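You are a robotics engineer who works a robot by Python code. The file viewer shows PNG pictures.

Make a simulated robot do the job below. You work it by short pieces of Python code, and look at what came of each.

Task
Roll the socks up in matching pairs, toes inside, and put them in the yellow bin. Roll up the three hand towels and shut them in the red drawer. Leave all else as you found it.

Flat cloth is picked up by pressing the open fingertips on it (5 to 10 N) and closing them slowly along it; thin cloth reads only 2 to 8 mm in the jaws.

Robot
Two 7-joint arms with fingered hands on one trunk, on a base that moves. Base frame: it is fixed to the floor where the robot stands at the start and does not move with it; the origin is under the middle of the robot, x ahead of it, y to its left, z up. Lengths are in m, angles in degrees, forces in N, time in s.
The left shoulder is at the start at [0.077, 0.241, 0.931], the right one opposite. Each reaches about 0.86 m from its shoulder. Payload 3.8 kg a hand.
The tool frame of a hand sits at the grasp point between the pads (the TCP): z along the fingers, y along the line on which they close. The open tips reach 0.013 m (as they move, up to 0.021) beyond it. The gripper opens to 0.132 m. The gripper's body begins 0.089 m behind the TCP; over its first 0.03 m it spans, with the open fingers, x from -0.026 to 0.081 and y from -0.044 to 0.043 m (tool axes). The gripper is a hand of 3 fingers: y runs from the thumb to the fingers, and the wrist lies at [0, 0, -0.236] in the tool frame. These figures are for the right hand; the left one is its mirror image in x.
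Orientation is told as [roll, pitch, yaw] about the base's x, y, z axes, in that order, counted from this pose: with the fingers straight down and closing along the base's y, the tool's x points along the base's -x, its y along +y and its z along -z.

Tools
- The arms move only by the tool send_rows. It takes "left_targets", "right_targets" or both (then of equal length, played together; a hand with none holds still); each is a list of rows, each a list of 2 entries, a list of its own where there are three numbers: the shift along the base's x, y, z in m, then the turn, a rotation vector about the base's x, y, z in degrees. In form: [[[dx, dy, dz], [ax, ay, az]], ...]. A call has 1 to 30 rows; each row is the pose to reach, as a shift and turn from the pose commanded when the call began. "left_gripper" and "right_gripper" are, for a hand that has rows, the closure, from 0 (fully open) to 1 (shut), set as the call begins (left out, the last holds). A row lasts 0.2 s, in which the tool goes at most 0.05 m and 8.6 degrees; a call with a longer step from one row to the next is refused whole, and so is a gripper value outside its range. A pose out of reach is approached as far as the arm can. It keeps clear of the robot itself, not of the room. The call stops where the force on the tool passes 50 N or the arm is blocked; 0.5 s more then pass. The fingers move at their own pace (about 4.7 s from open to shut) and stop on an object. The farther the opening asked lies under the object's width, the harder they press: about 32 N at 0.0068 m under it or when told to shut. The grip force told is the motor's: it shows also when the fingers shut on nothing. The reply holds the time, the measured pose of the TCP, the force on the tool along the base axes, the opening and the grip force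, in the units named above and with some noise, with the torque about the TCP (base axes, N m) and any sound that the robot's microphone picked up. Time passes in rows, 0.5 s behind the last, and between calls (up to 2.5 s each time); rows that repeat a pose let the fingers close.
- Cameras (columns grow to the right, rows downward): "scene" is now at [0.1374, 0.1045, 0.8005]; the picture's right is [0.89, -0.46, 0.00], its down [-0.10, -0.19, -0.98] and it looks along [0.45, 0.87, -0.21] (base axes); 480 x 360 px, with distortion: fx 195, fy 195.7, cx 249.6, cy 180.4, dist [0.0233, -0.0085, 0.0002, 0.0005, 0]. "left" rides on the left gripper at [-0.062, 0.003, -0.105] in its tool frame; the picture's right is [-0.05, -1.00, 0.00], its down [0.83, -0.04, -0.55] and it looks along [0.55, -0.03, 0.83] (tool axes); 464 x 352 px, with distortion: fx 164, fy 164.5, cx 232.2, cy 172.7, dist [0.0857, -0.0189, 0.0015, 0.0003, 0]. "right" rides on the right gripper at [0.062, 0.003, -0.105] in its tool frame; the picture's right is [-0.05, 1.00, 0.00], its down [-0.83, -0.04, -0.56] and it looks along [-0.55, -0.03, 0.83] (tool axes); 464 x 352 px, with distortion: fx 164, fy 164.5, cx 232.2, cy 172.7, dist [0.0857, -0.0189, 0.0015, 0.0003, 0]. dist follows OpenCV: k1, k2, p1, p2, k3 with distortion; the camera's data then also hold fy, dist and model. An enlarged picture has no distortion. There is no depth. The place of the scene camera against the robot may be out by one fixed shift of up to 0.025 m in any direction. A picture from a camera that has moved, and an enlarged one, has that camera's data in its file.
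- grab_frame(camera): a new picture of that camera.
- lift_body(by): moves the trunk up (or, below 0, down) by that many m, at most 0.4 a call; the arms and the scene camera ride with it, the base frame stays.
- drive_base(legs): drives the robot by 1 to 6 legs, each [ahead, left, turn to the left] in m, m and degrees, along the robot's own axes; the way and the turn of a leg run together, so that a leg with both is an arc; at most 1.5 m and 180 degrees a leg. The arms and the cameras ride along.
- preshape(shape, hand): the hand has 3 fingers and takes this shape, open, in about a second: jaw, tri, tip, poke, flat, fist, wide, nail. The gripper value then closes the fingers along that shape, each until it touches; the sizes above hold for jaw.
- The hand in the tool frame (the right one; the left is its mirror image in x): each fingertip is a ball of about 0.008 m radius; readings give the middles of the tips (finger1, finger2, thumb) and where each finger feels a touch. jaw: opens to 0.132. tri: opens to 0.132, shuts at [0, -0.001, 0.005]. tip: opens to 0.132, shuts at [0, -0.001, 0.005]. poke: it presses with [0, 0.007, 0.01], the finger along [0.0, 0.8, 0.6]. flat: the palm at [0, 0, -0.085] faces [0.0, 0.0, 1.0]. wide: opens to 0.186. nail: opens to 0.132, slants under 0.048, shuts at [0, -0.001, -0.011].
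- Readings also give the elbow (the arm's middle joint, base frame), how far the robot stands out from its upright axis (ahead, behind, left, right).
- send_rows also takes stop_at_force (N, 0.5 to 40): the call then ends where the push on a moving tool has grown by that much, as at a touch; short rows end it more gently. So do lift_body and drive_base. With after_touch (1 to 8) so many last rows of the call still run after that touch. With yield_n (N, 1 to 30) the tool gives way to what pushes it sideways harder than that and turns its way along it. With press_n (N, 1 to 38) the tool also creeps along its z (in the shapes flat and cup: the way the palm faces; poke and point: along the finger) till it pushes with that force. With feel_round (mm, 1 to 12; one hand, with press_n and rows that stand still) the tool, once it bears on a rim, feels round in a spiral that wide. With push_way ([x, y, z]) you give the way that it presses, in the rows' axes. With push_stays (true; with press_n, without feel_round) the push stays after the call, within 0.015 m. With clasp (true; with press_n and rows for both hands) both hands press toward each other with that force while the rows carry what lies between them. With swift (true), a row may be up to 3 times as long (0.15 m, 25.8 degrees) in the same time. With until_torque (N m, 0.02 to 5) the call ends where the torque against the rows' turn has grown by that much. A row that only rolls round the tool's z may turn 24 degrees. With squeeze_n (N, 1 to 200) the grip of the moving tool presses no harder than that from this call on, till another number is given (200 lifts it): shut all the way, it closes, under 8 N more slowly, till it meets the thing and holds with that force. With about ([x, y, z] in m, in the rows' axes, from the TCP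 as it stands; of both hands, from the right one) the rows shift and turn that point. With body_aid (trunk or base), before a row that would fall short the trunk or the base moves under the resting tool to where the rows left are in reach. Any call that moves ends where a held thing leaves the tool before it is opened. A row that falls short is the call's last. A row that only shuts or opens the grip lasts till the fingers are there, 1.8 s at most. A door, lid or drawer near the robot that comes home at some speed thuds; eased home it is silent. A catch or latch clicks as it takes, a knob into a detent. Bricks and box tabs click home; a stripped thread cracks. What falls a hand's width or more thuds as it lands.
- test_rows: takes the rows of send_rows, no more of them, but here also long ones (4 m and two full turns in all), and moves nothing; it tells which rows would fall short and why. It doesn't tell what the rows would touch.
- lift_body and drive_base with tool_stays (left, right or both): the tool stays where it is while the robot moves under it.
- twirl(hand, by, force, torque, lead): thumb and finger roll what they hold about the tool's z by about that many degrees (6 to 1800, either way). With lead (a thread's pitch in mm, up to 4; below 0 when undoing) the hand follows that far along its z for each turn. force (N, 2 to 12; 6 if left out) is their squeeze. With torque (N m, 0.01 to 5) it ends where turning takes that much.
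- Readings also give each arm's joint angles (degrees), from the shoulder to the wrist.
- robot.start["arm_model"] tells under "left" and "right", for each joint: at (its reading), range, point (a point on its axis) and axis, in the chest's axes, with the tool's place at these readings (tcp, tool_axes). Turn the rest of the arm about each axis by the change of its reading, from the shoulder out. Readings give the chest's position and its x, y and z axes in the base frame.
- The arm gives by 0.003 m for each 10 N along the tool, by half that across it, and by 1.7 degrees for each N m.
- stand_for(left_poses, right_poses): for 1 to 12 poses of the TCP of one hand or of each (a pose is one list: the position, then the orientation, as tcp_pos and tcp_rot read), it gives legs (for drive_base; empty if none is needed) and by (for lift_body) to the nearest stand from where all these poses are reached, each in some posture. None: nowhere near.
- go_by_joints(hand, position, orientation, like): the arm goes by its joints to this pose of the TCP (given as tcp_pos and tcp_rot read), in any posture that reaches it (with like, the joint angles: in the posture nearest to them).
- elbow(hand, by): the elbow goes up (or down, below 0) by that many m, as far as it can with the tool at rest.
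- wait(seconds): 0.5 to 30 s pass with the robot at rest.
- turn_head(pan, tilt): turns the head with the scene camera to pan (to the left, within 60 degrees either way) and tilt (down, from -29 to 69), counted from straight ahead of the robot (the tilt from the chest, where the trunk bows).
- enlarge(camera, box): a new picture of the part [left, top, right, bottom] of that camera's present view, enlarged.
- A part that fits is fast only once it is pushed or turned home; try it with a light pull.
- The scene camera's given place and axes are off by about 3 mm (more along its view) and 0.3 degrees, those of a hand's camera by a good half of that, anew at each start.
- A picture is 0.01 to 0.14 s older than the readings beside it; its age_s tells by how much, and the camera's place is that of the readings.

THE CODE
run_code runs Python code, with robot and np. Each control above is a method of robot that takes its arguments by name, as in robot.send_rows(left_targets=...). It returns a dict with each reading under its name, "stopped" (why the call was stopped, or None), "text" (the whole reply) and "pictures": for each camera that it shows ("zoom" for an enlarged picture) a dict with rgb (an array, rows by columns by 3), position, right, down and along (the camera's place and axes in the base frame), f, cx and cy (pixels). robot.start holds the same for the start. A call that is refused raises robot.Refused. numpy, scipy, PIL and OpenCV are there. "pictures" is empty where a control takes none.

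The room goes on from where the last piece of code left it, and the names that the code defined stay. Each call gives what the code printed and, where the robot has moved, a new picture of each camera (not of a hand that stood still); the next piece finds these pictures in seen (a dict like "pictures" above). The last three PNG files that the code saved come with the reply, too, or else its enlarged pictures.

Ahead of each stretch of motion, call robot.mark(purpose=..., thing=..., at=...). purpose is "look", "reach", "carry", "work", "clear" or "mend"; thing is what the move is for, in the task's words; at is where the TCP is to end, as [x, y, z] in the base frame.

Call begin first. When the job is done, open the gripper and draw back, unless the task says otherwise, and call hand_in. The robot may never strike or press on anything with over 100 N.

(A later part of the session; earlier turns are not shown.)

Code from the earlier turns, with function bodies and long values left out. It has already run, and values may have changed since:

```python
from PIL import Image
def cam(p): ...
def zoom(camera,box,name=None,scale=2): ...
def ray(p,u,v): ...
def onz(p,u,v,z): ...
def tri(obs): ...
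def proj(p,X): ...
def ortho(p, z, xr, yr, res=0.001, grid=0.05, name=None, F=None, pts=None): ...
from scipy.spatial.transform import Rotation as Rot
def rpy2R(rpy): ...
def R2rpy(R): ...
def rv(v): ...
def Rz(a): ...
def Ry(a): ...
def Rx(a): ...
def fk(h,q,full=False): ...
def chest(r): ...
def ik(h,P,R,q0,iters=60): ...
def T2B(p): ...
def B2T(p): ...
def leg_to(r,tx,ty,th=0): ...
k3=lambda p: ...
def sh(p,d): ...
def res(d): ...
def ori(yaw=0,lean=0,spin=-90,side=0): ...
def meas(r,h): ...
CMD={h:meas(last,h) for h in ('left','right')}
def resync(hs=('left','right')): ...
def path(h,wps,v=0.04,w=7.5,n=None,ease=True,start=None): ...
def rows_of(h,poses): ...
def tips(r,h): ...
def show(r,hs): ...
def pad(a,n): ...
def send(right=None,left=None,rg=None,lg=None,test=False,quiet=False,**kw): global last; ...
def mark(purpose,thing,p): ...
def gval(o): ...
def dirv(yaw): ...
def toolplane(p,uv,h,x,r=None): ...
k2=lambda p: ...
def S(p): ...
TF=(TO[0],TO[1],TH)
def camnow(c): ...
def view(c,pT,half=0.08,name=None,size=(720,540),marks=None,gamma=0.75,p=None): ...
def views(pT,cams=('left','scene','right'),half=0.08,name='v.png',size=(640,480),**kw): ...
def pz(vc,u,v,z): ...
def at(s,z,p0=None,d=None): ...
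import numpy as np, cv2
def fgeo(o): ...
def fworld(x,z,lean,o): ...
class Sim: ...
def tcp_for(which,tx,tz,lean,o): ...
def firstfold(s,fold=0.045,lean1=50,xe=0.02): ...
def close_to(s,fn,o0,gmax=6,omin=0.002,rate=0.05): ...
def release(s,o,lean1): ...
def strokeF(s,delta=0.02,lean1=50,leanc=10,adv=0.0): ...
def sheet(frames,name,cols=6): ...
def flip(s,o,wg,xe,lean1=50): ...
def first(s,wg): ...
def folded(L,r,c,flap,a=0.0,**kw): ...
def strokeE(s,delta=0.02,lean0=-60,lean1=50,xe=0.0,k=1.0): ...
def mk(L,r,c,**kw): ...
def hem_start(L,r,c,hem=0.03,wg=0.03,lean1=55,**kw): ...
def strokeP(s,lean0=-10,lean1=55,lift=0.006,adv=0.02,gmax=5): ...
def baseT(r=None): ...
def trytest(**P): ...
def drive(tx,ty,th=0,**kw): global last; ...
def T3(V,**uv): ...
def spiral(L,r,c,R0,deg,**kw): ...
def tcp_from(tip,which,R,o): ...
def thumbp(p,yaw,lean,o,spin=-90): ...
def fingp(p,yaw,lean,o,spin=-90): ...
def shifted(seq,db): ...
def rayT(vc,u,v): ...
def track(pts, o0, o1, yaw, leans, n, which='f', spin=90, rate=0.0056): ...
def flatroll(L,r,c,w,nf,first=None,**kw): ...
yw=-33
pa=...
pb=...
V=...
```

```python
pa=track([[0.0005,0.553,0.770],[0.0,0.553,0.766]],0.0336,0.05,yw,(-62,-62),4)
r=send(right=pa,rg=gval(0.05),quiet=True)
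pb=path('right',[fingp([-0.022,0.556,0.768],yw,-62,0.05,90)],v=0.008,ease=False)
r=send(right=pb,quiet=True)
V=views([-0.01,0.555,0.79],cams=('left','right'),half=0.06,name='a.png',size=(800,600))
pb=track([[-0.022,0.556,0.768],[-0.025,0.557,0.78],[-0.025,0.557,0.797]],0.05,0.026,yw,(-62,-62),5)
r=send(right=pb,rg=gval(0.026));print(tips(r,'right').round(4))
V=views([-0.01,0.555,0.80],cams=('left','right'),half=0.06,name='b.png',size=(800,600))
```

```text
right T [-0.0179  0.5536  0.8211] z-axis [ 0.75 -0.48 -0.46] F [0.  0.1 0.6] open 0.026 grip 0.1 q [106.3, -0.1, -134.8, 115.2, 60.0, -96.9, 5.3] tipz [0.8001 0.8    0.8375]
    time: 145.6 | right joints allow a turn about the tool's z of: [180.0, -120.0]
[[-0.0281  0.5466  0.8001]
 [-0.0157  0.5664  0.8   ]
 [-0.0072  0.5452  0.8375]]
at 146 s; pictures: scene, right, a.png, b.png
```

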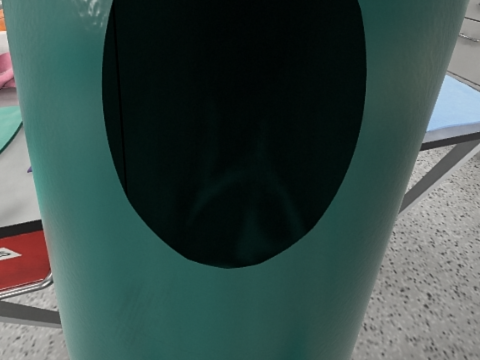

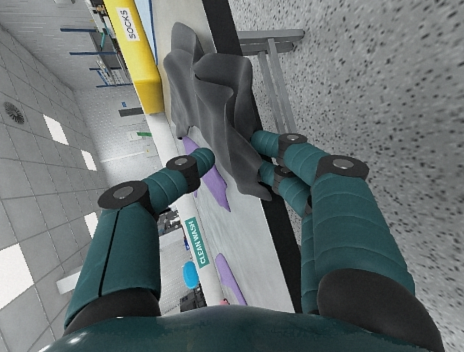

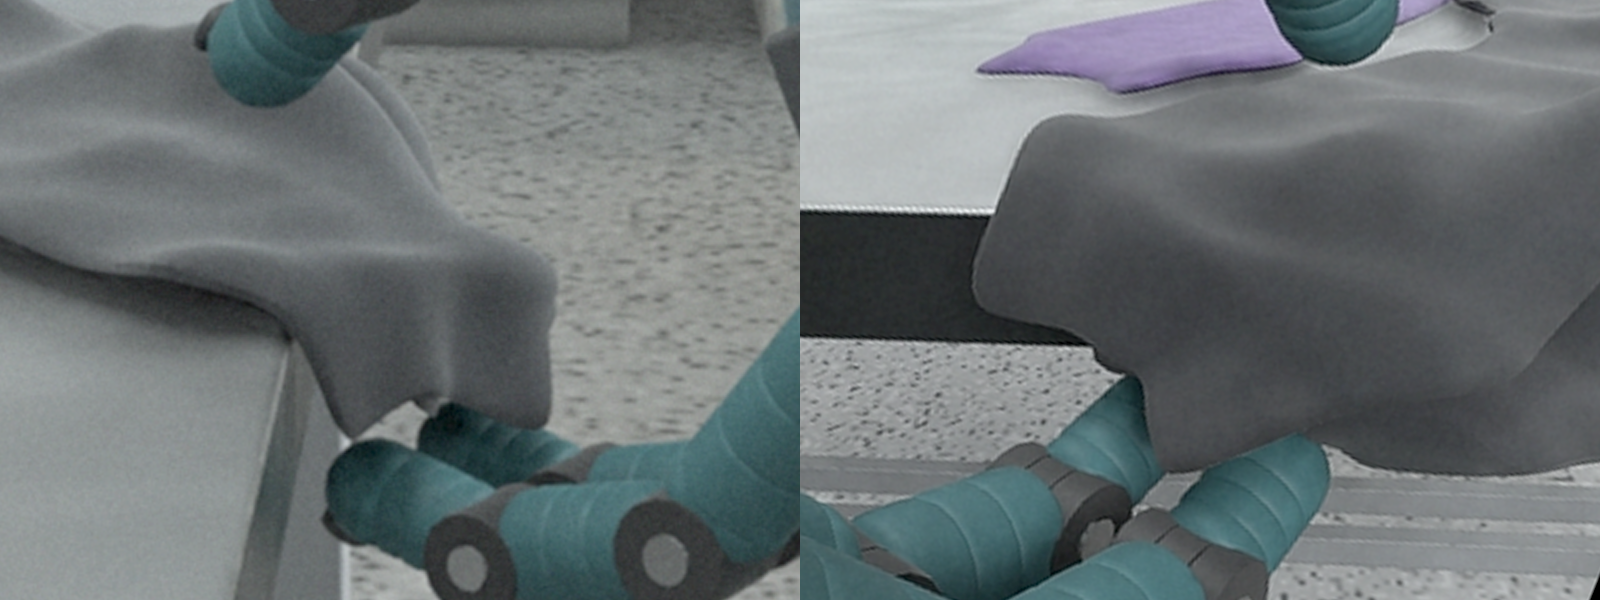

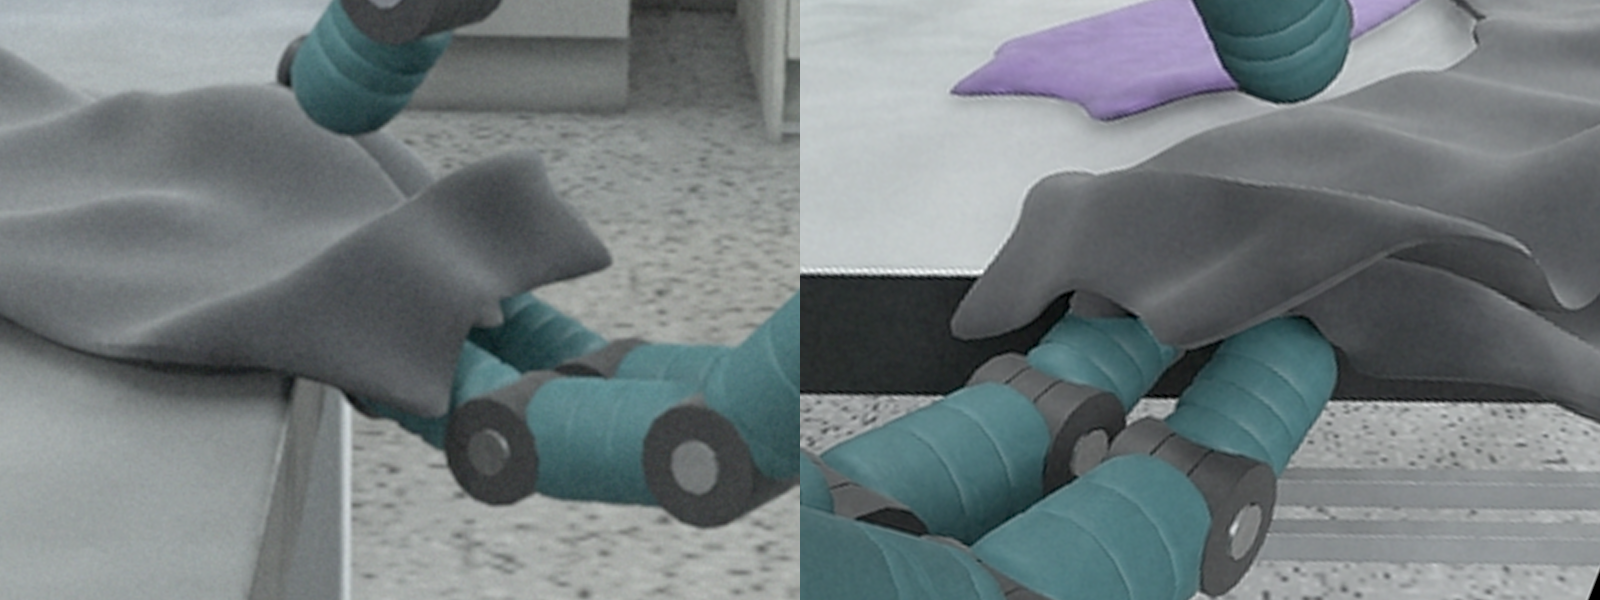

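```python
pb=track([[-0.025,0.557,0.797],[-0.0245,0.557,0.799]],0.026,0.0,yw,(-62,-62),6)
r=send(right=pb,rg=1.0,squeeze_n=12,quiet=True)
V=views([-0.015,0.555,0.81],cams=('left','right'),half=0.06,name='a.png',size=(800,600))
mark('work','grey socks',[0.07,0.48,0.84])
pa=path('right',[(np.array([-0.015,0.55,0.84]),ori(yw,-40,90)),(np.array([0.0,0.53,0.885]),ori(yw,-5,90))],v=0.015)
r=send(right=pa)
V=views([0.02,0.52,0.85],half=0.09,name='b.png')
```

```text
right T [0.0031 0.5296 0.8878] z-axis [ 0.08 -0.05 -1.  ] F [-0.   0.5  0.1] open 0.0 grip 12.3 q [118.8, 51.8, -124.4, 119.6, 91.4, -48.1, -62.6] tipz [0.8811 0.8802 0.8839]
    time: 149.9 | right joints allow a turn about the tool's z of: [240.0, -110.0]
at 150 s; pictures: scene, right, a.png, b.png
```

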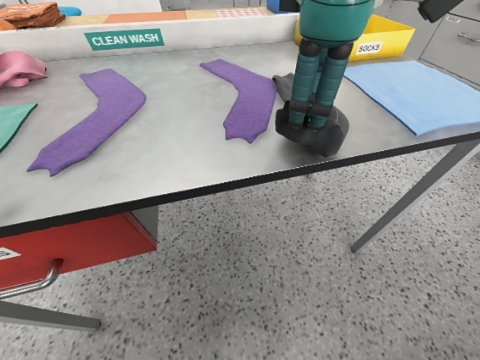

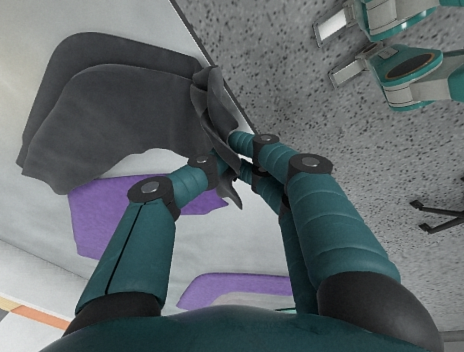

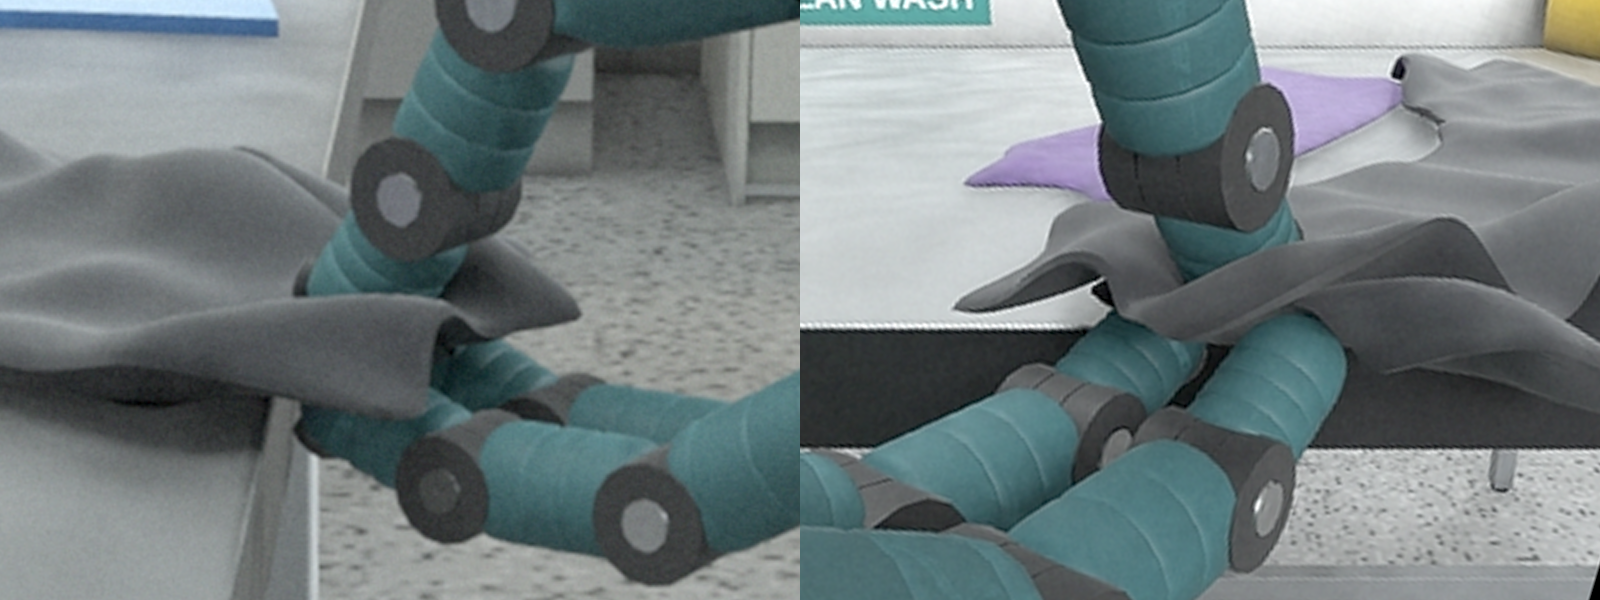

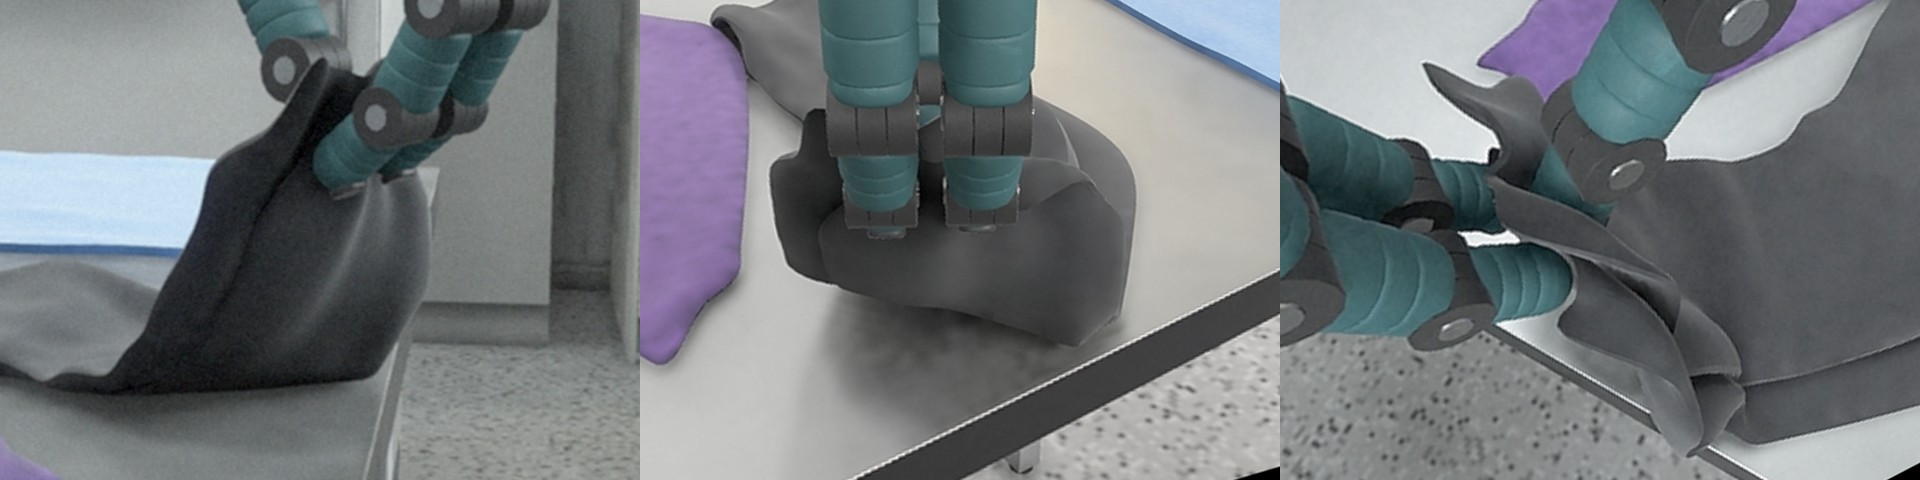

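```python
p0=np.array([0.003,0.5296,0]);d=dirv(-38)
pa=path('right',[(at(0.022,0.89,p0,d),ori(-36,15,90)),(at(0.055,0.875,p0,d),ori(-37,35,90)),(at(0.074,0.852,p0,d),ori(-38,45,90)),(at(0.076,0.843,p0,d),ori(-38,47,90))],v=0.012)
if send(right=pa,test=True):
    r=send(right=pa)
    V=views([0.05,0.49,0.82],half=0.08,name='b.png')
```

```text
every row is in reach
right T [0.0649 0.4825 0.8467] z-axis [-0.57  0.45 -0.69] F [0.2 0.4 0.3] open 0.0 grip 11.8 q [81.8, 43.5, -98.8, 46.8, 144.4, -92.9, -133.1] tipz [0.8464 0.8451 0.8377]
    time: 152.5 | right joints allow a turn about the tool's z of: [310.0, -40.0]
at 153 s; pictures: scene, right, b.png
```

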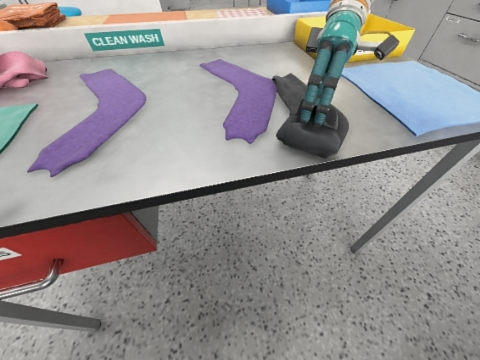

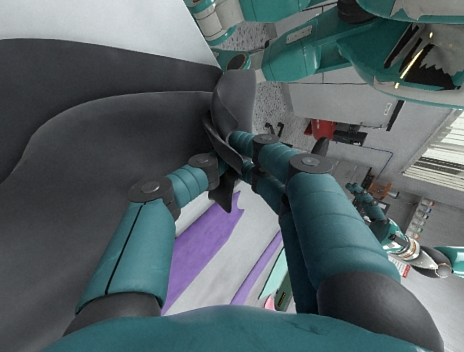

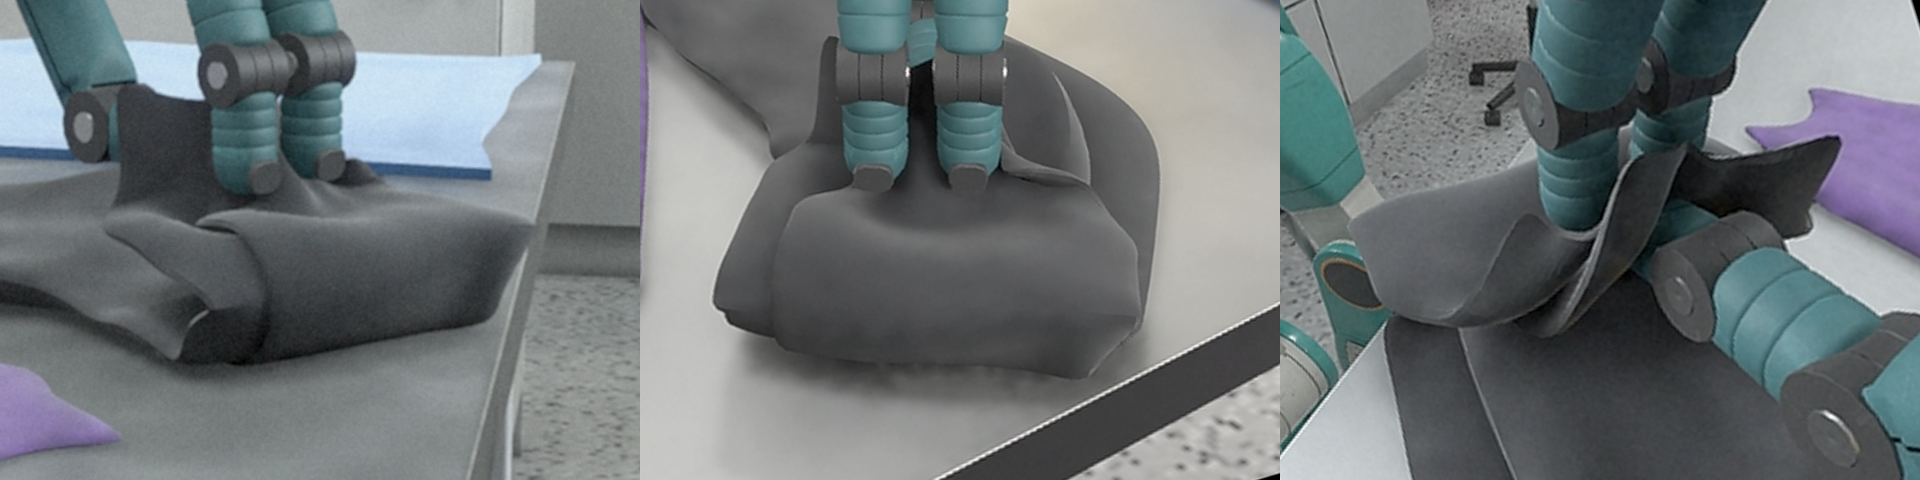

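```python
_send=send
def send(right=None,left=None,**kw):
    r=_send(right=right,left=left,**kw)
    if not kw.get('test'):
        for h,p in (('right',right),('left',left)):
            if p is not None and np.linalg.norm(r[h+'_ft_force'])<1.8:
                m=meas(r,h)
                if np.linalg.norm(m[0]-CMD[h][0])>0.0018 or Rot.from_matrix(m[1]@CMD[h][1].T).magnitude()>np.radians(0.9): CMD[h]=m
    return r
resync(['right'])
print('apex',pz(V['scene'],290,345,0.815))
r=send(right=path('right',[(at(0.09,0.838,p0,d),ori(-38,47,90))],v=0.008),quiet=True)
pa=path('right',[(at(0.092,0.843,p0,d),ori(-38,46,90))],n=3)+path('right',[(at(0.112,0.856,p0,d),ori(-38,38,90))],v=0.008,start=(np.array(at(0.092,0.843,p0,d)),ori(-38,46,90)))
r=send(right=pa,rg=gval(0.02))
V=views([0.06,0.48,0.82],half=0.08,name='a.png')
```

```text
apex [0.0255 0.5165 0.815 ]
right T [0.0919 0.4601 0.856 ] z-axis [-0.48  0.37 -0.79] F [0.1 0.2 0. ] open 0.0221 grip 0.0 q [85.1, 45.5, -99.3, 48.2, 138.7, -89.7, -131.9] tipz [0.8638 0.8641 0.8411]
    time: 155.2 | right joints allow a turn about the tool's z of: [310.0, -40.0]
at 155 s; pictures: scene, right, a.png
```

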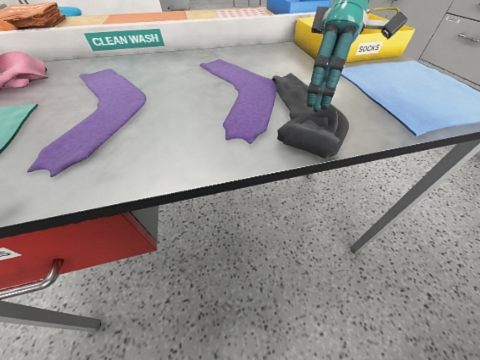

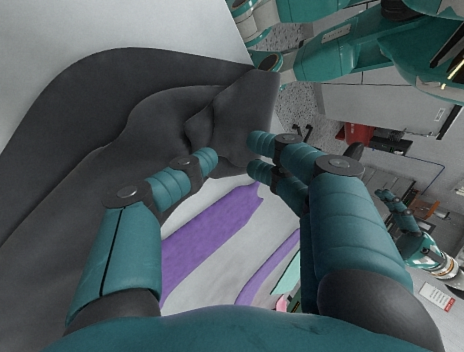

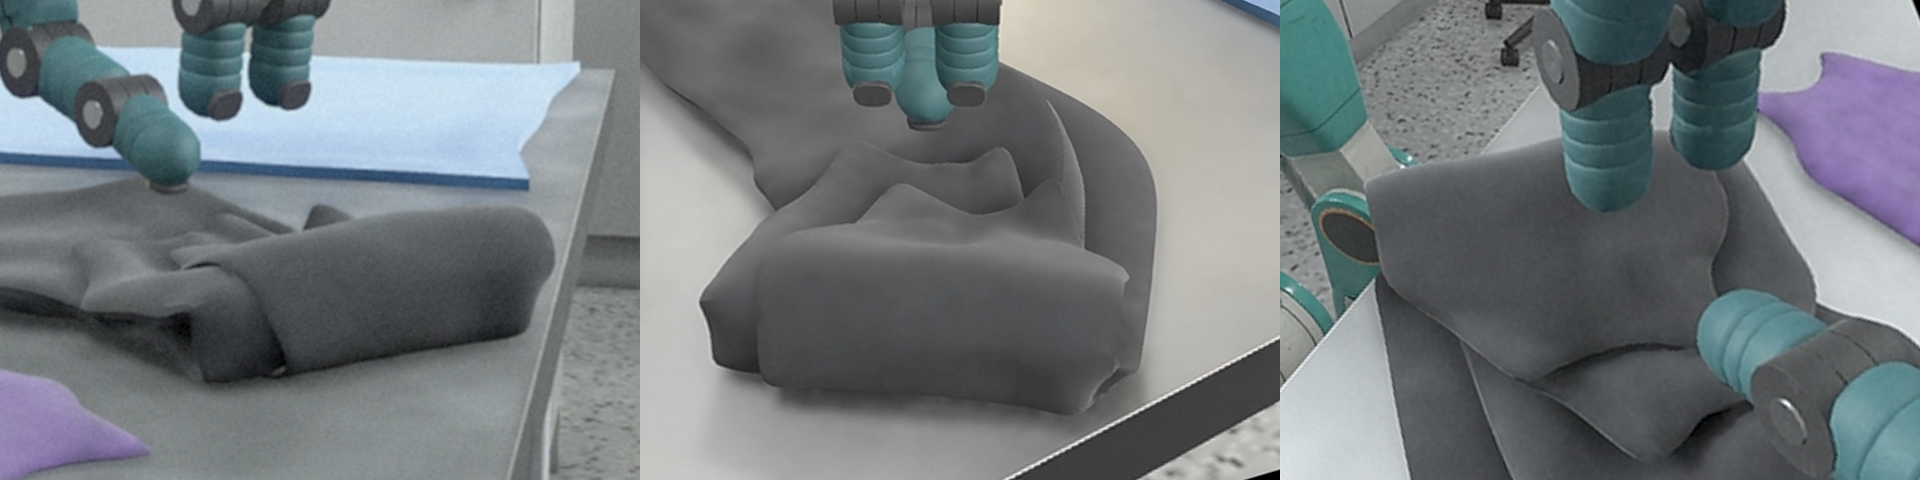

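```python
print('top R corner',T3(V,left=(535,212),scene=(1128,275),right=(1368,183)))
print('bottom R',T3(V,left=(525,330),scene=(1075,413)))
print('bottom L lower',T3(V,left=(285,372),scene=(765,385)))
print('bottom L upper',T3(V,left=(203,380),scene=(715,365)))
print('lower spike R',T3(V,scene=(1058,182),right=(1533,385)))
print('upper spike R',T3(V,scene=(1003,150),right=(1648,462)))
vs=view('scene',[0.16,0.44,0.81],0.16,size=(900,700))
a=ortho(vs,0.806,(-0.04,0.36),(0.28,0.62),res=0.0006,grid=0.05,F=TF)
b=ortho(camnow('right'),0.806,(-0.04,0.36),(0.28,0.62),res=0.0006,grid=0.05,F=TF)
Image.fromarray(np.hstack([a,b])).save('a.png')
```

```text
top R corner (array([0.0073, 0.4681, 0.8302]), [0.0037, 0.0042, 0.0041])
bottom R (array([0.0084, 0.4848, 0.8006]), [0.0005, 0.0005])
bottom L lower (array([0.0587, 0.5383, 0.8025]), [0.0001, 0.0001])
bottom L upper (array([0.0764, 0.5425, 0.8003]), [0.0008, 0.0008])
lower spike R (array([0.065 , 0.4395, 0.8192]), [0.0035, 0.0035])
upper spike R (array([0.0927, 0.4356, 0.8141]), [0.0042, 0.0042])
at 155 s; pictures: a.png
```

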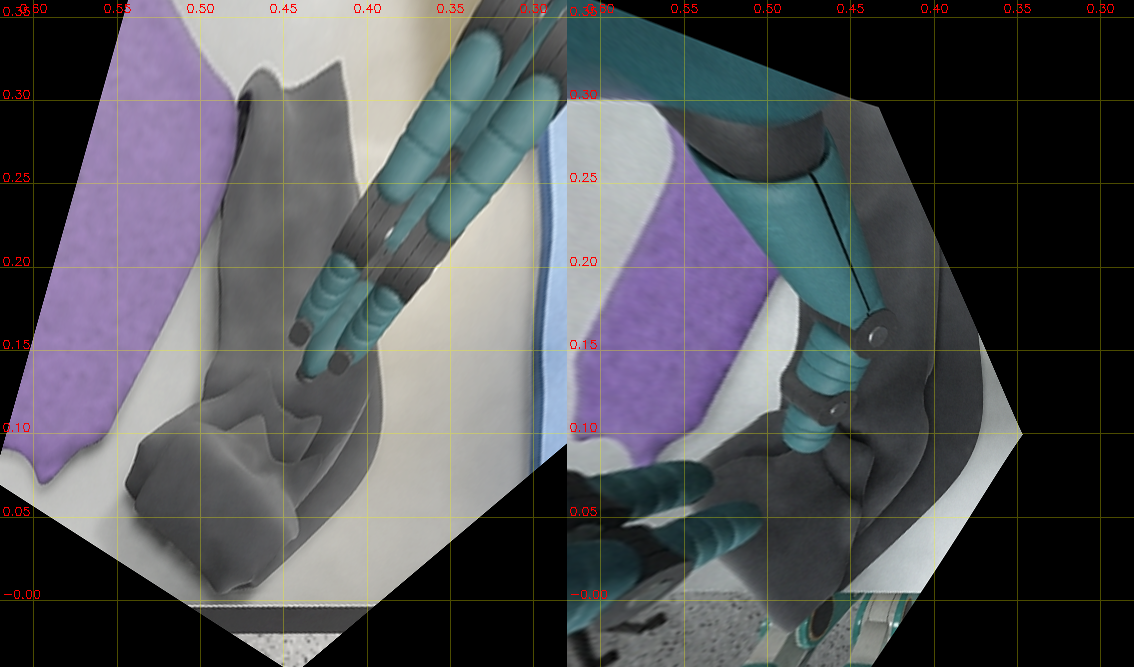

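```python
A=np.array([0.036,0.513,0]);yw=-45;d=dirv(yw)
mark('work','grey socks',A+[0,0,0.82])
pa=path('right',[fingp(at(0.0,0.862,A,d),yw,0,0.038,90),fingp(at(-0.016,0.835,A,d),yw,-14,0.038,90),fingp(at(-0.014,0.8138,A,d),yw,-14,0.038,90)],v=0.014)
r=send(right=pa,rg=gval(0.038))
V=views(at(0.02,0.82,A,d),half=0.07,name='a.png')
pb=track([at(-0.014,0.8138,A,d),at(0.002,0.8138,A,d)],0.038,0.008,yw,(-14,-14),7)
r=send(right=pb,rg=1.0,squeeze_n=10)
V=views(at(0.02,0.82,A,d),half=0.07,name='b.png')
```

```text
right T [0.0447 0.5046 0.8248] z-axis [ 0.17 -0.17 -0.97] F [0.1 0.2 0.1] open 0.0391 grip 0.1 q [106.7, 46.4, -122.0, 110.1, 77.6, -53.8, -45.8] tipz [0.8135 0.8135 0.8277]
    time: 157.7 | right joints allow a turn about the tool's z of: [220.0, -130.0]
right T [0.0456 0.5043 0.8215] z-axis [ 0.17 -0.17 -0.97] F [-0.4  0.3  1.1] open 0.0 grip 9.7 q [106.2, 46.2, -121.9, 109.6, 77.3, -53.6, -46.0] tipz [0.8143 0.8143 0.8202]
    time: 161.5 | right joints allow a turn about the tool's z of: [230.0, -130.0]
at 162 s; pictures: scene, right, a.png, b.png
```

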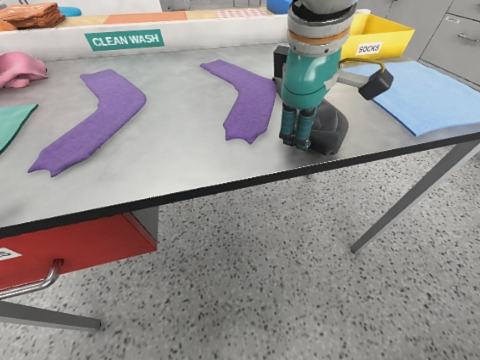

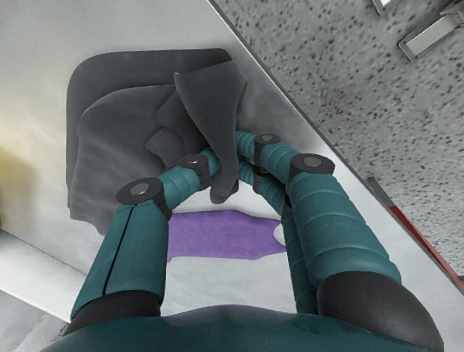

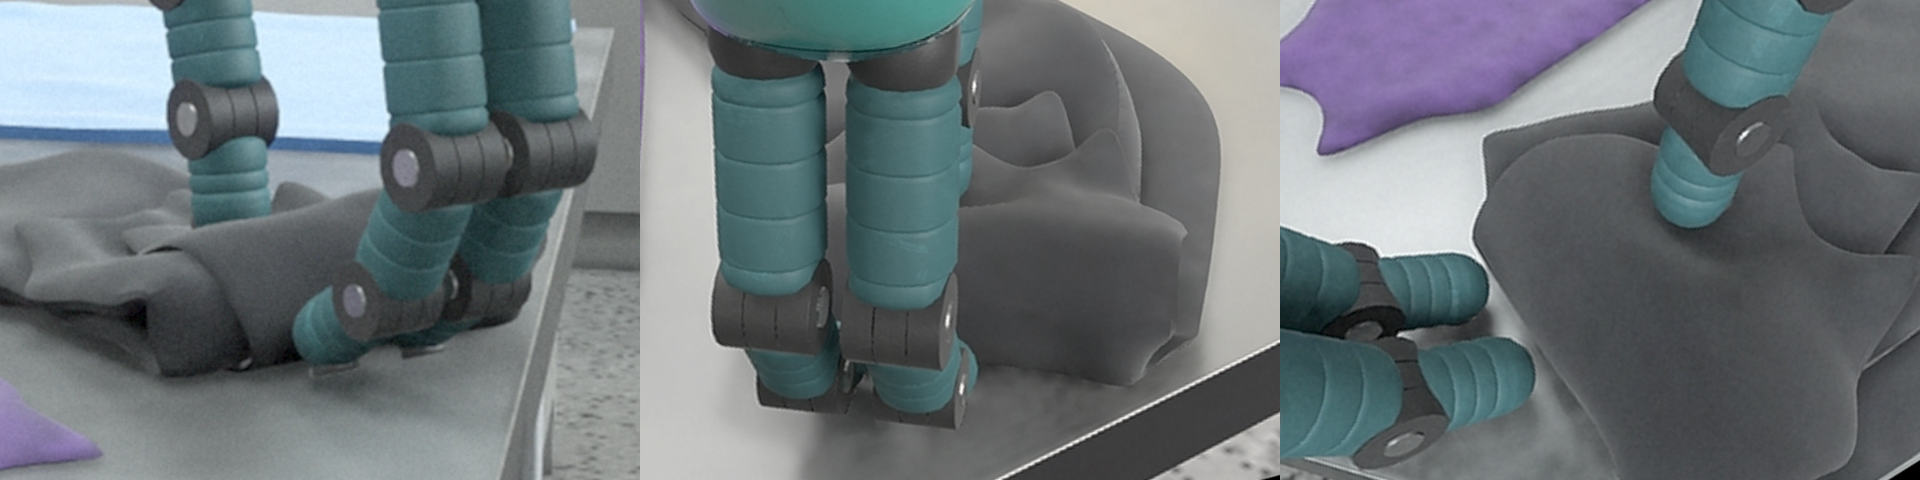

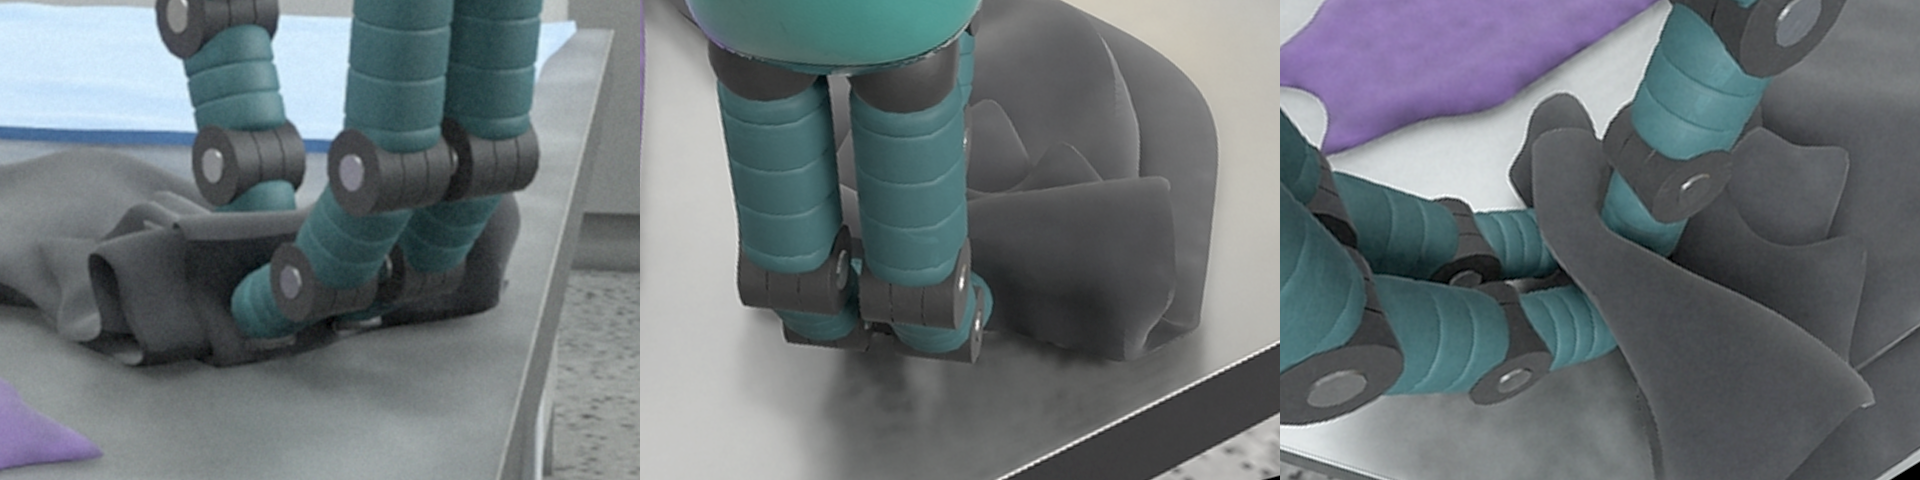

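```python
def flip_path(h,P,yaw0,yaw1,H=0.878,adv=0.078,zf=0.843,lean1=45,v=0.012,start=None):
    # P: point over which the packet hangs
    c=(start or CMD[h])[0];d=dirv(yaw1);ym=(yaw0+yaw1)/2;P=np.array([P[0],P[1],0])
    return path(h,[([(c[0]*0.6+P[0]*0.4),(c[1]*0.6+P[1]*0.4),(c[2]+H)/2],ori(yaw0,-8,90)),(at(0,H,P,d),ori(ym,3,90)),(at(0.25*adv,H+0.005,P,d),ori(yaw1,18,90)),(at(0.62*adv,H-0.008,P,d),ori(yaw1,lean1-10,90)),(at(0.88*adv,(H+zf)/2-0.008,P,d),ori(yaw1,lean1-2,90)),(at(adv,zf,P,d),ori(yaw1,lean1,90))],v=v,start=start)
pa=flip_path('right',[0.018,0.505],-45,-30)
if send(right=pa,test=True):
    mark('work','grey socks',pa[-1][0])
    r=send(right=pa)
    V=views([0.065,0.475,0.82],half=0.08,name='b.png')
```

```text
every row is in reach
right T [0.0859 0.4661 0.8425] z-axis [-0.61  0.35 -0.71] F [0.1 0.6 0.4] open 0.0 grip 10.0 q [81.3, 29.3, -101.0, 18.1, 140.2, -107.4, -148.3] tipz [0.8433 0.8433 0.8297]
    time: 165.0 | right joints allow a turn about the tool's z of: [320.0, -20.0]
at 165 s; pictures: scene, right, b.png
```

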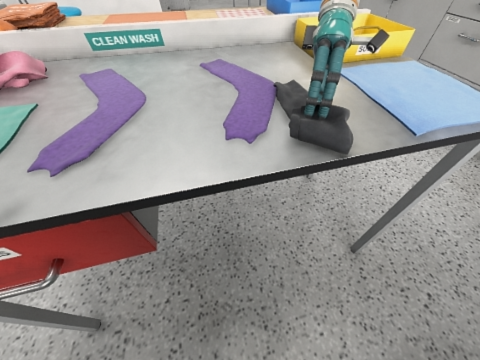

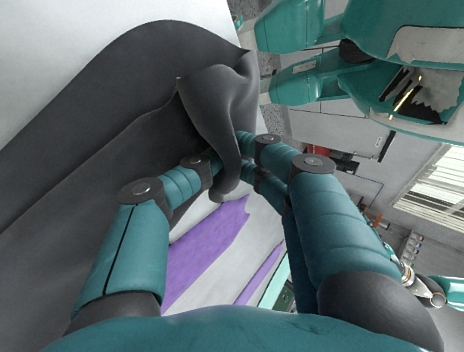

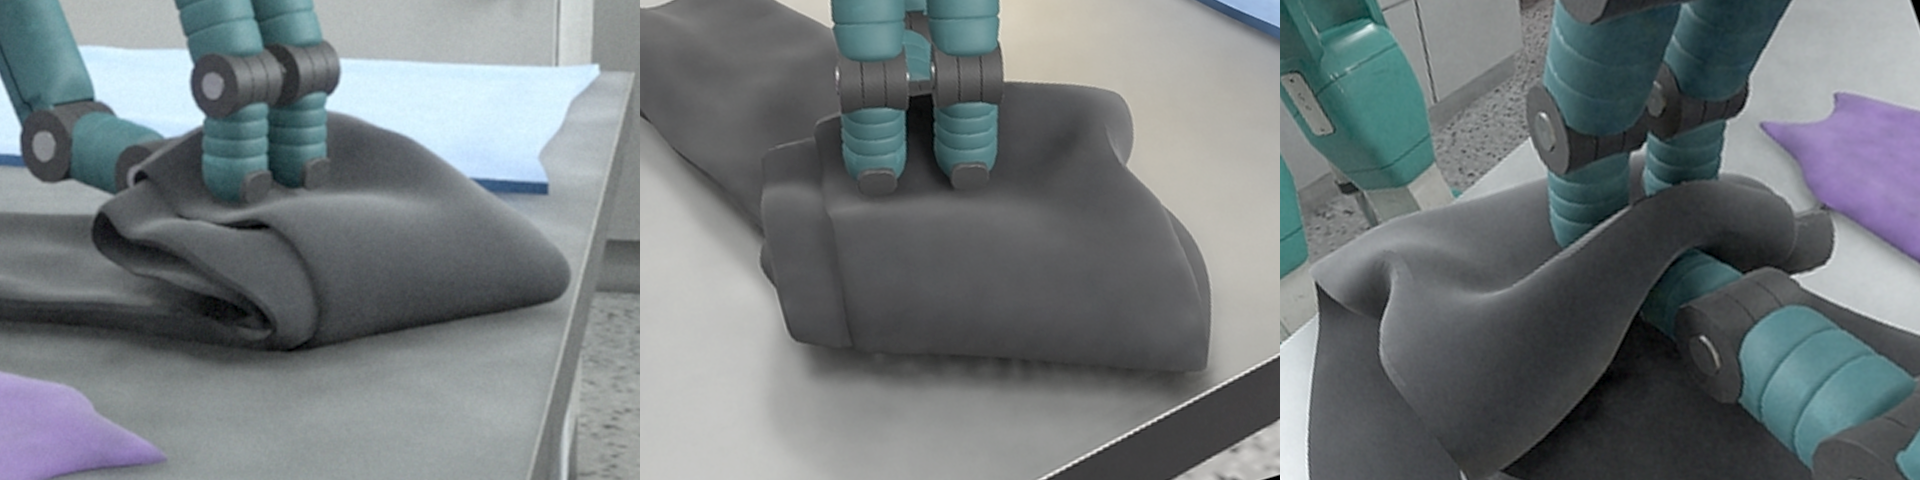

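```python
def release_path(h,yaw,o=0.024,start=None,fw=0.03,up=0.02,lean2=22):
    p,R=start or CMD[h];d=dirv(yaw);z=R[:,2];lean=np.degrees(np.arctan2(-z@d,-z[2]))
    a=(p+0.002*d+[0,0,0.003],ori(yaw,lean-1,90))
    return path(h,[a],n=2,start=(p,R))+path(h,[(p+0.6*fw*d+[0,0,0.004],ori(yaw,(lean+lean2)/2,90)),(p+fw*d+[0,0,up],ori(yaw,lean2,90))],v=0.01,start=a)
r=send(right=release_path('right',-30),rg=gval(0.024))
V=views([0.065,0.475,0.82],half=0.08,name='b.png')
```

```text
right T [0.1121 0.4509 0.8625] z-axis [-0.32  0.19 -0.93] F [0.1 0.3 0.1] open 0.0253 grip 0.1 q [93.7, 49.7, -106.7, 62.7, 130.3, -76.5, -130.0] tipz [0.866  0.8649 0.8515]
    time: 167.0 | right joints allow a turn about the tool's z of: [310.0, -40.0]
at 167 s; pictures: scene, right, b.png
```

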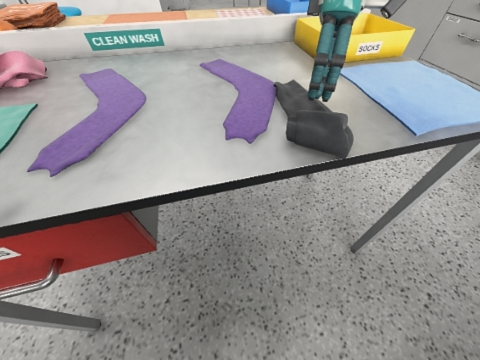

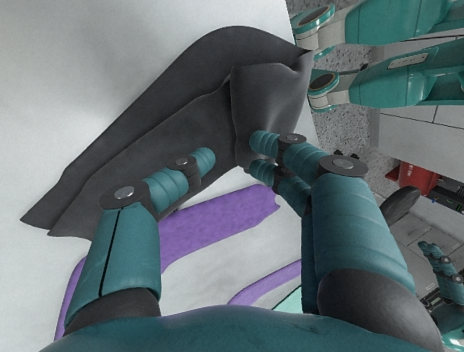

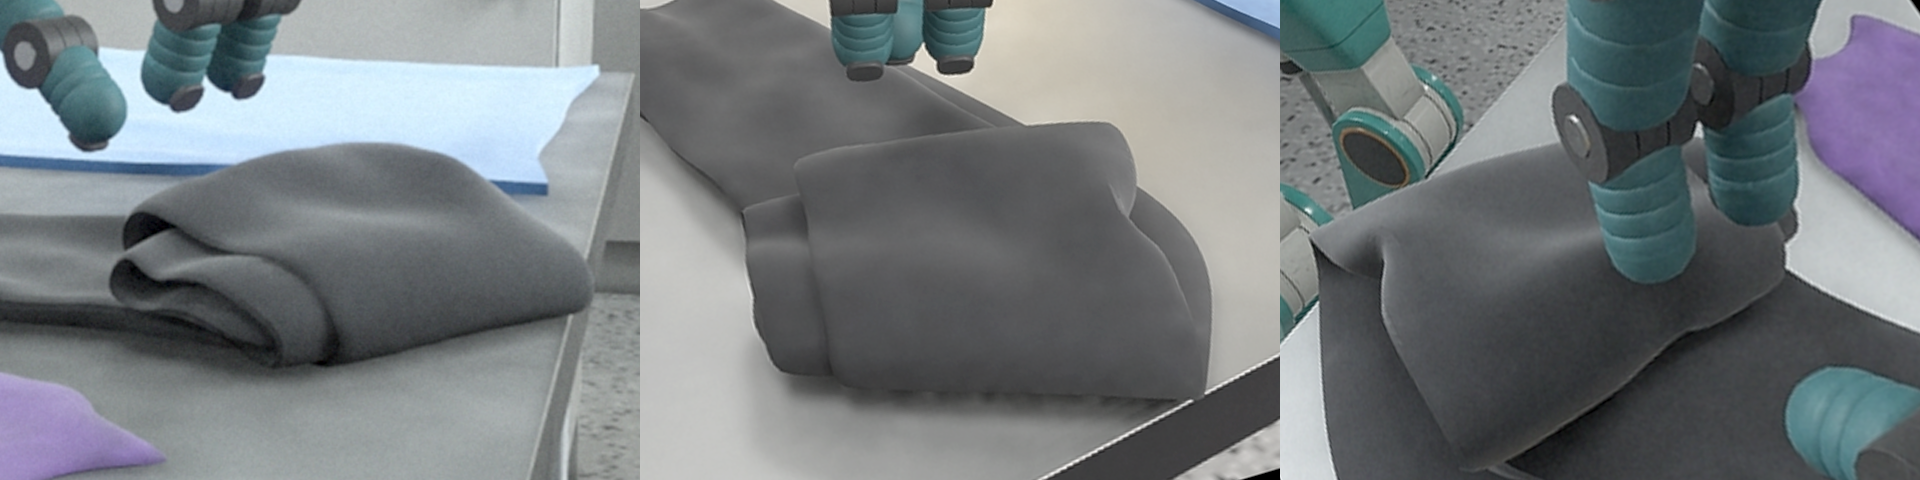

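```python
print('rear R',T3(V,left=(585,305),scene=(1203,392)))
print('rear L lower',T3(V,left=(333,360),scene=(833,380)))
print('rear L upper',T3(V,left=(280,362),scene=(778,370)))
print('front L',T3(V,left=(128,225),scene=(797,163)))
print('front R',T3(V,scene=(1120,130),right=(1440,425)))
def tops(c=[0.14,0.45],cams=('scene','right'),z=0.806,xr=(-0.04,0.32),dy=0.15,name='a.png',res=0.0006):
    ims=[]
    for cm in cams:
        try: vs=view(cm,[c[0],c[1],z],0.2,size=(1000,800)) if cm=='scene' else camnow(cm)
        except Exception: vs=camnow(cm)
        ims.append(ortho(vs,z,xr,(c[1]-dy,c[1]+dy),res=res,grid=0.05,F=TF))
    Image.fromarray(np.hstack(ims)).save(name)
tops()
```

```text
rear R (array([5.000e-04, 4.514e-01, 8.006e-01]), [0.0008, 0.0008])
rear L lower (array([0.0548, 0.5199, 0.8024]), [0.0007, 0.0007])
rear L upper (array([0.0654, 0.5287, 0.8035]), [0.0002, 0.0002])
front L (array([0.1098, 0.4943, 0.8272]), [0.0009, 0.0009])
front R (array([0.065 , 0.4166, 0.8323]), [0.0044, 0.0044])
at 167 s; pictures: a.png
```

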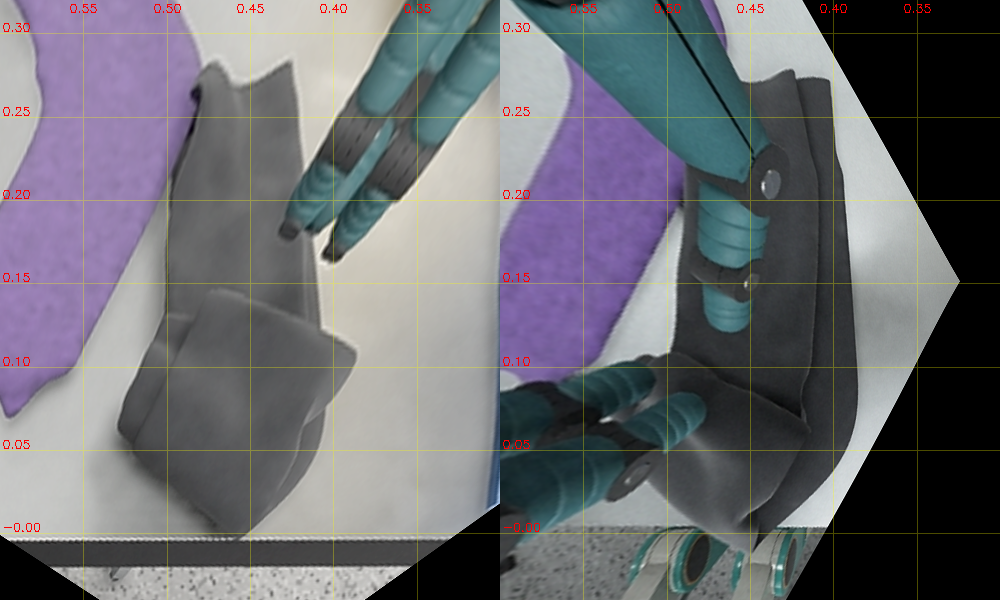

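```python
def pinch_rear(h,A,yw,o=0.038,lean=-15,zt=0.8138,back=0.014,oc=0.01,fwd=0.016,via=True,sq=10,look=True):
    d=dirv(yw);A=np.array([A[0],A[1],0]);g={'rg' if h=='right' else 'lg':gval(o)}
    w=([fingp(at(0.004,0.866,A,d),yw,0,o,90)] if via else [])+[fingp(at(-back-0.003,0.838,A,d),yw,lean,o,90),fingp(at(-back,zt,A,d),yw,lean,o,90)]
    send(**{h:path(h,w,v=0.014)},**g,quiet=True)
    pb=track([at(-back,zt,A,d),at(-back+fwd,zt,A,d)],o,oc,yw,(lean,lean),max(3,int((o-oc)/0.0056)+3))
    return send(**{h:pb},**{k:1.0 for k in g},squeeze_n=sq)
mark('work','grey socks',[0.04,0.48,0.822])
r=pinch_rear('right',[0.030,0.487],-38)
V=views([0.05,0.475,0.82],half=0.07,name='a.png')
```

```text
right T [0.0406 0.4792 0.8223] z-axis [ 0.21 -0.16 -0.97] F [-0.5  0.6  2.6] open 0.0 grip 9.8 q [107.4, 50.3, -125.2, 114.2, 71.1, -51.5, -49.6] tipz [0.8153 0.8144 0.8211]
    time: 173.1 | right joints allow a turn about the tool's z of: [270.0, -130.0]
at 173 s; pictures: scene, right, a.png
```

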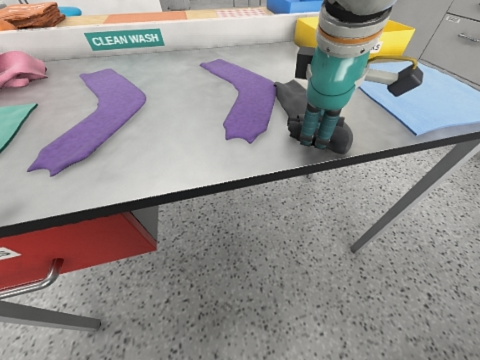

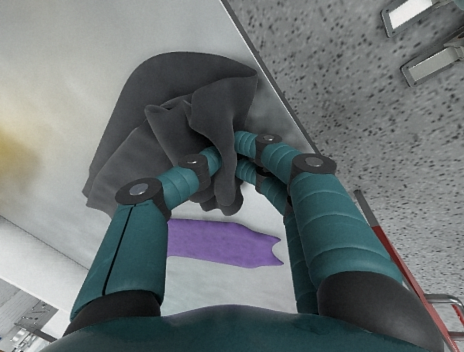

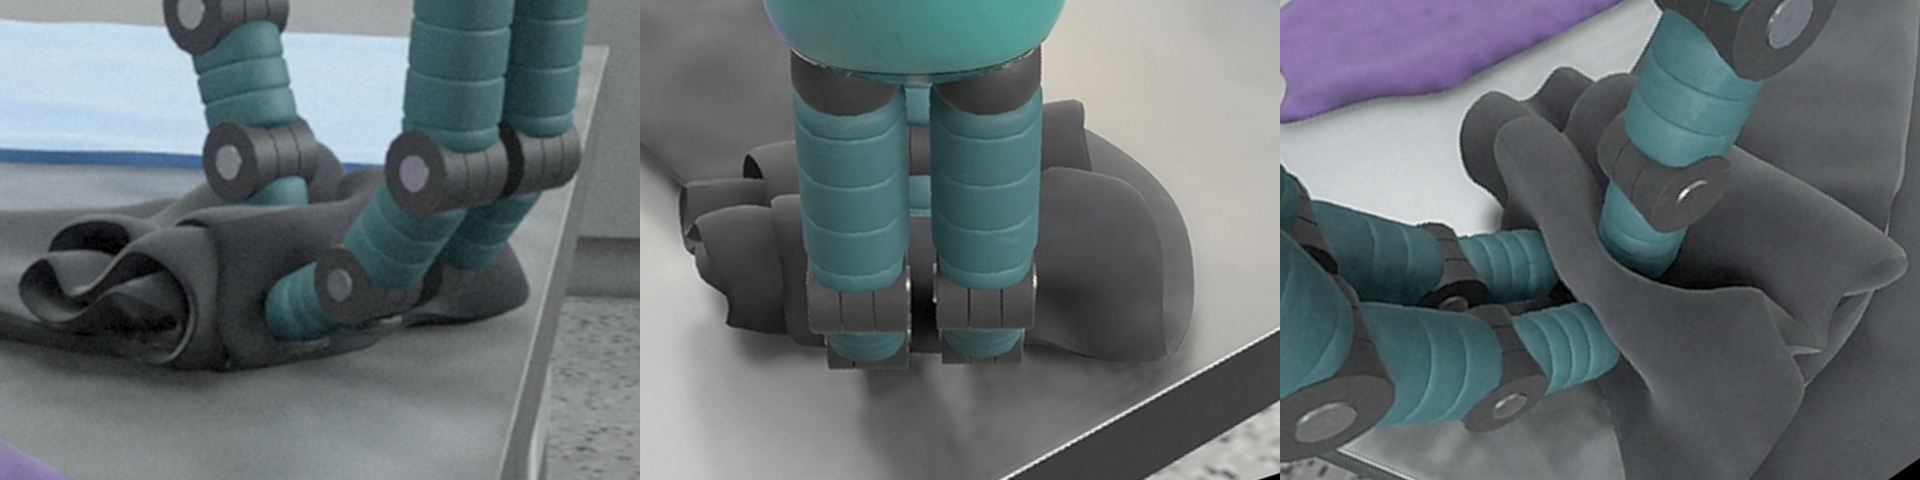

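```python
pa=flip_path('right',[0.005,0.458],-38,-2,H=0.876,adv=0.070,zf=0.845,lean1=38)
if send(right=pa,test=True):
    mark('work','grey socks',pa[-1][0])
    r=send(right=pa)
    V=views([0.055,0.455,0.82],half=0.08,name='b.png')
```

```text
every row is in reach
right T [0.0756 0.4557 0.8449] z-axis [-0.61  0.02 -0.79] F [-0.2  0.7  0.9] open 0.0 grip 9.8 q [89.7, 33.7, -110.5, 40.8, 132.7, -98.3, -160.8] tipz [0.8452 0.8448 0.8329]
    time: 176.7 | right joints allow a turn about the tool's z of: [340.0, -10.0]
at 177 s; pictures: scene, right, b.png
```

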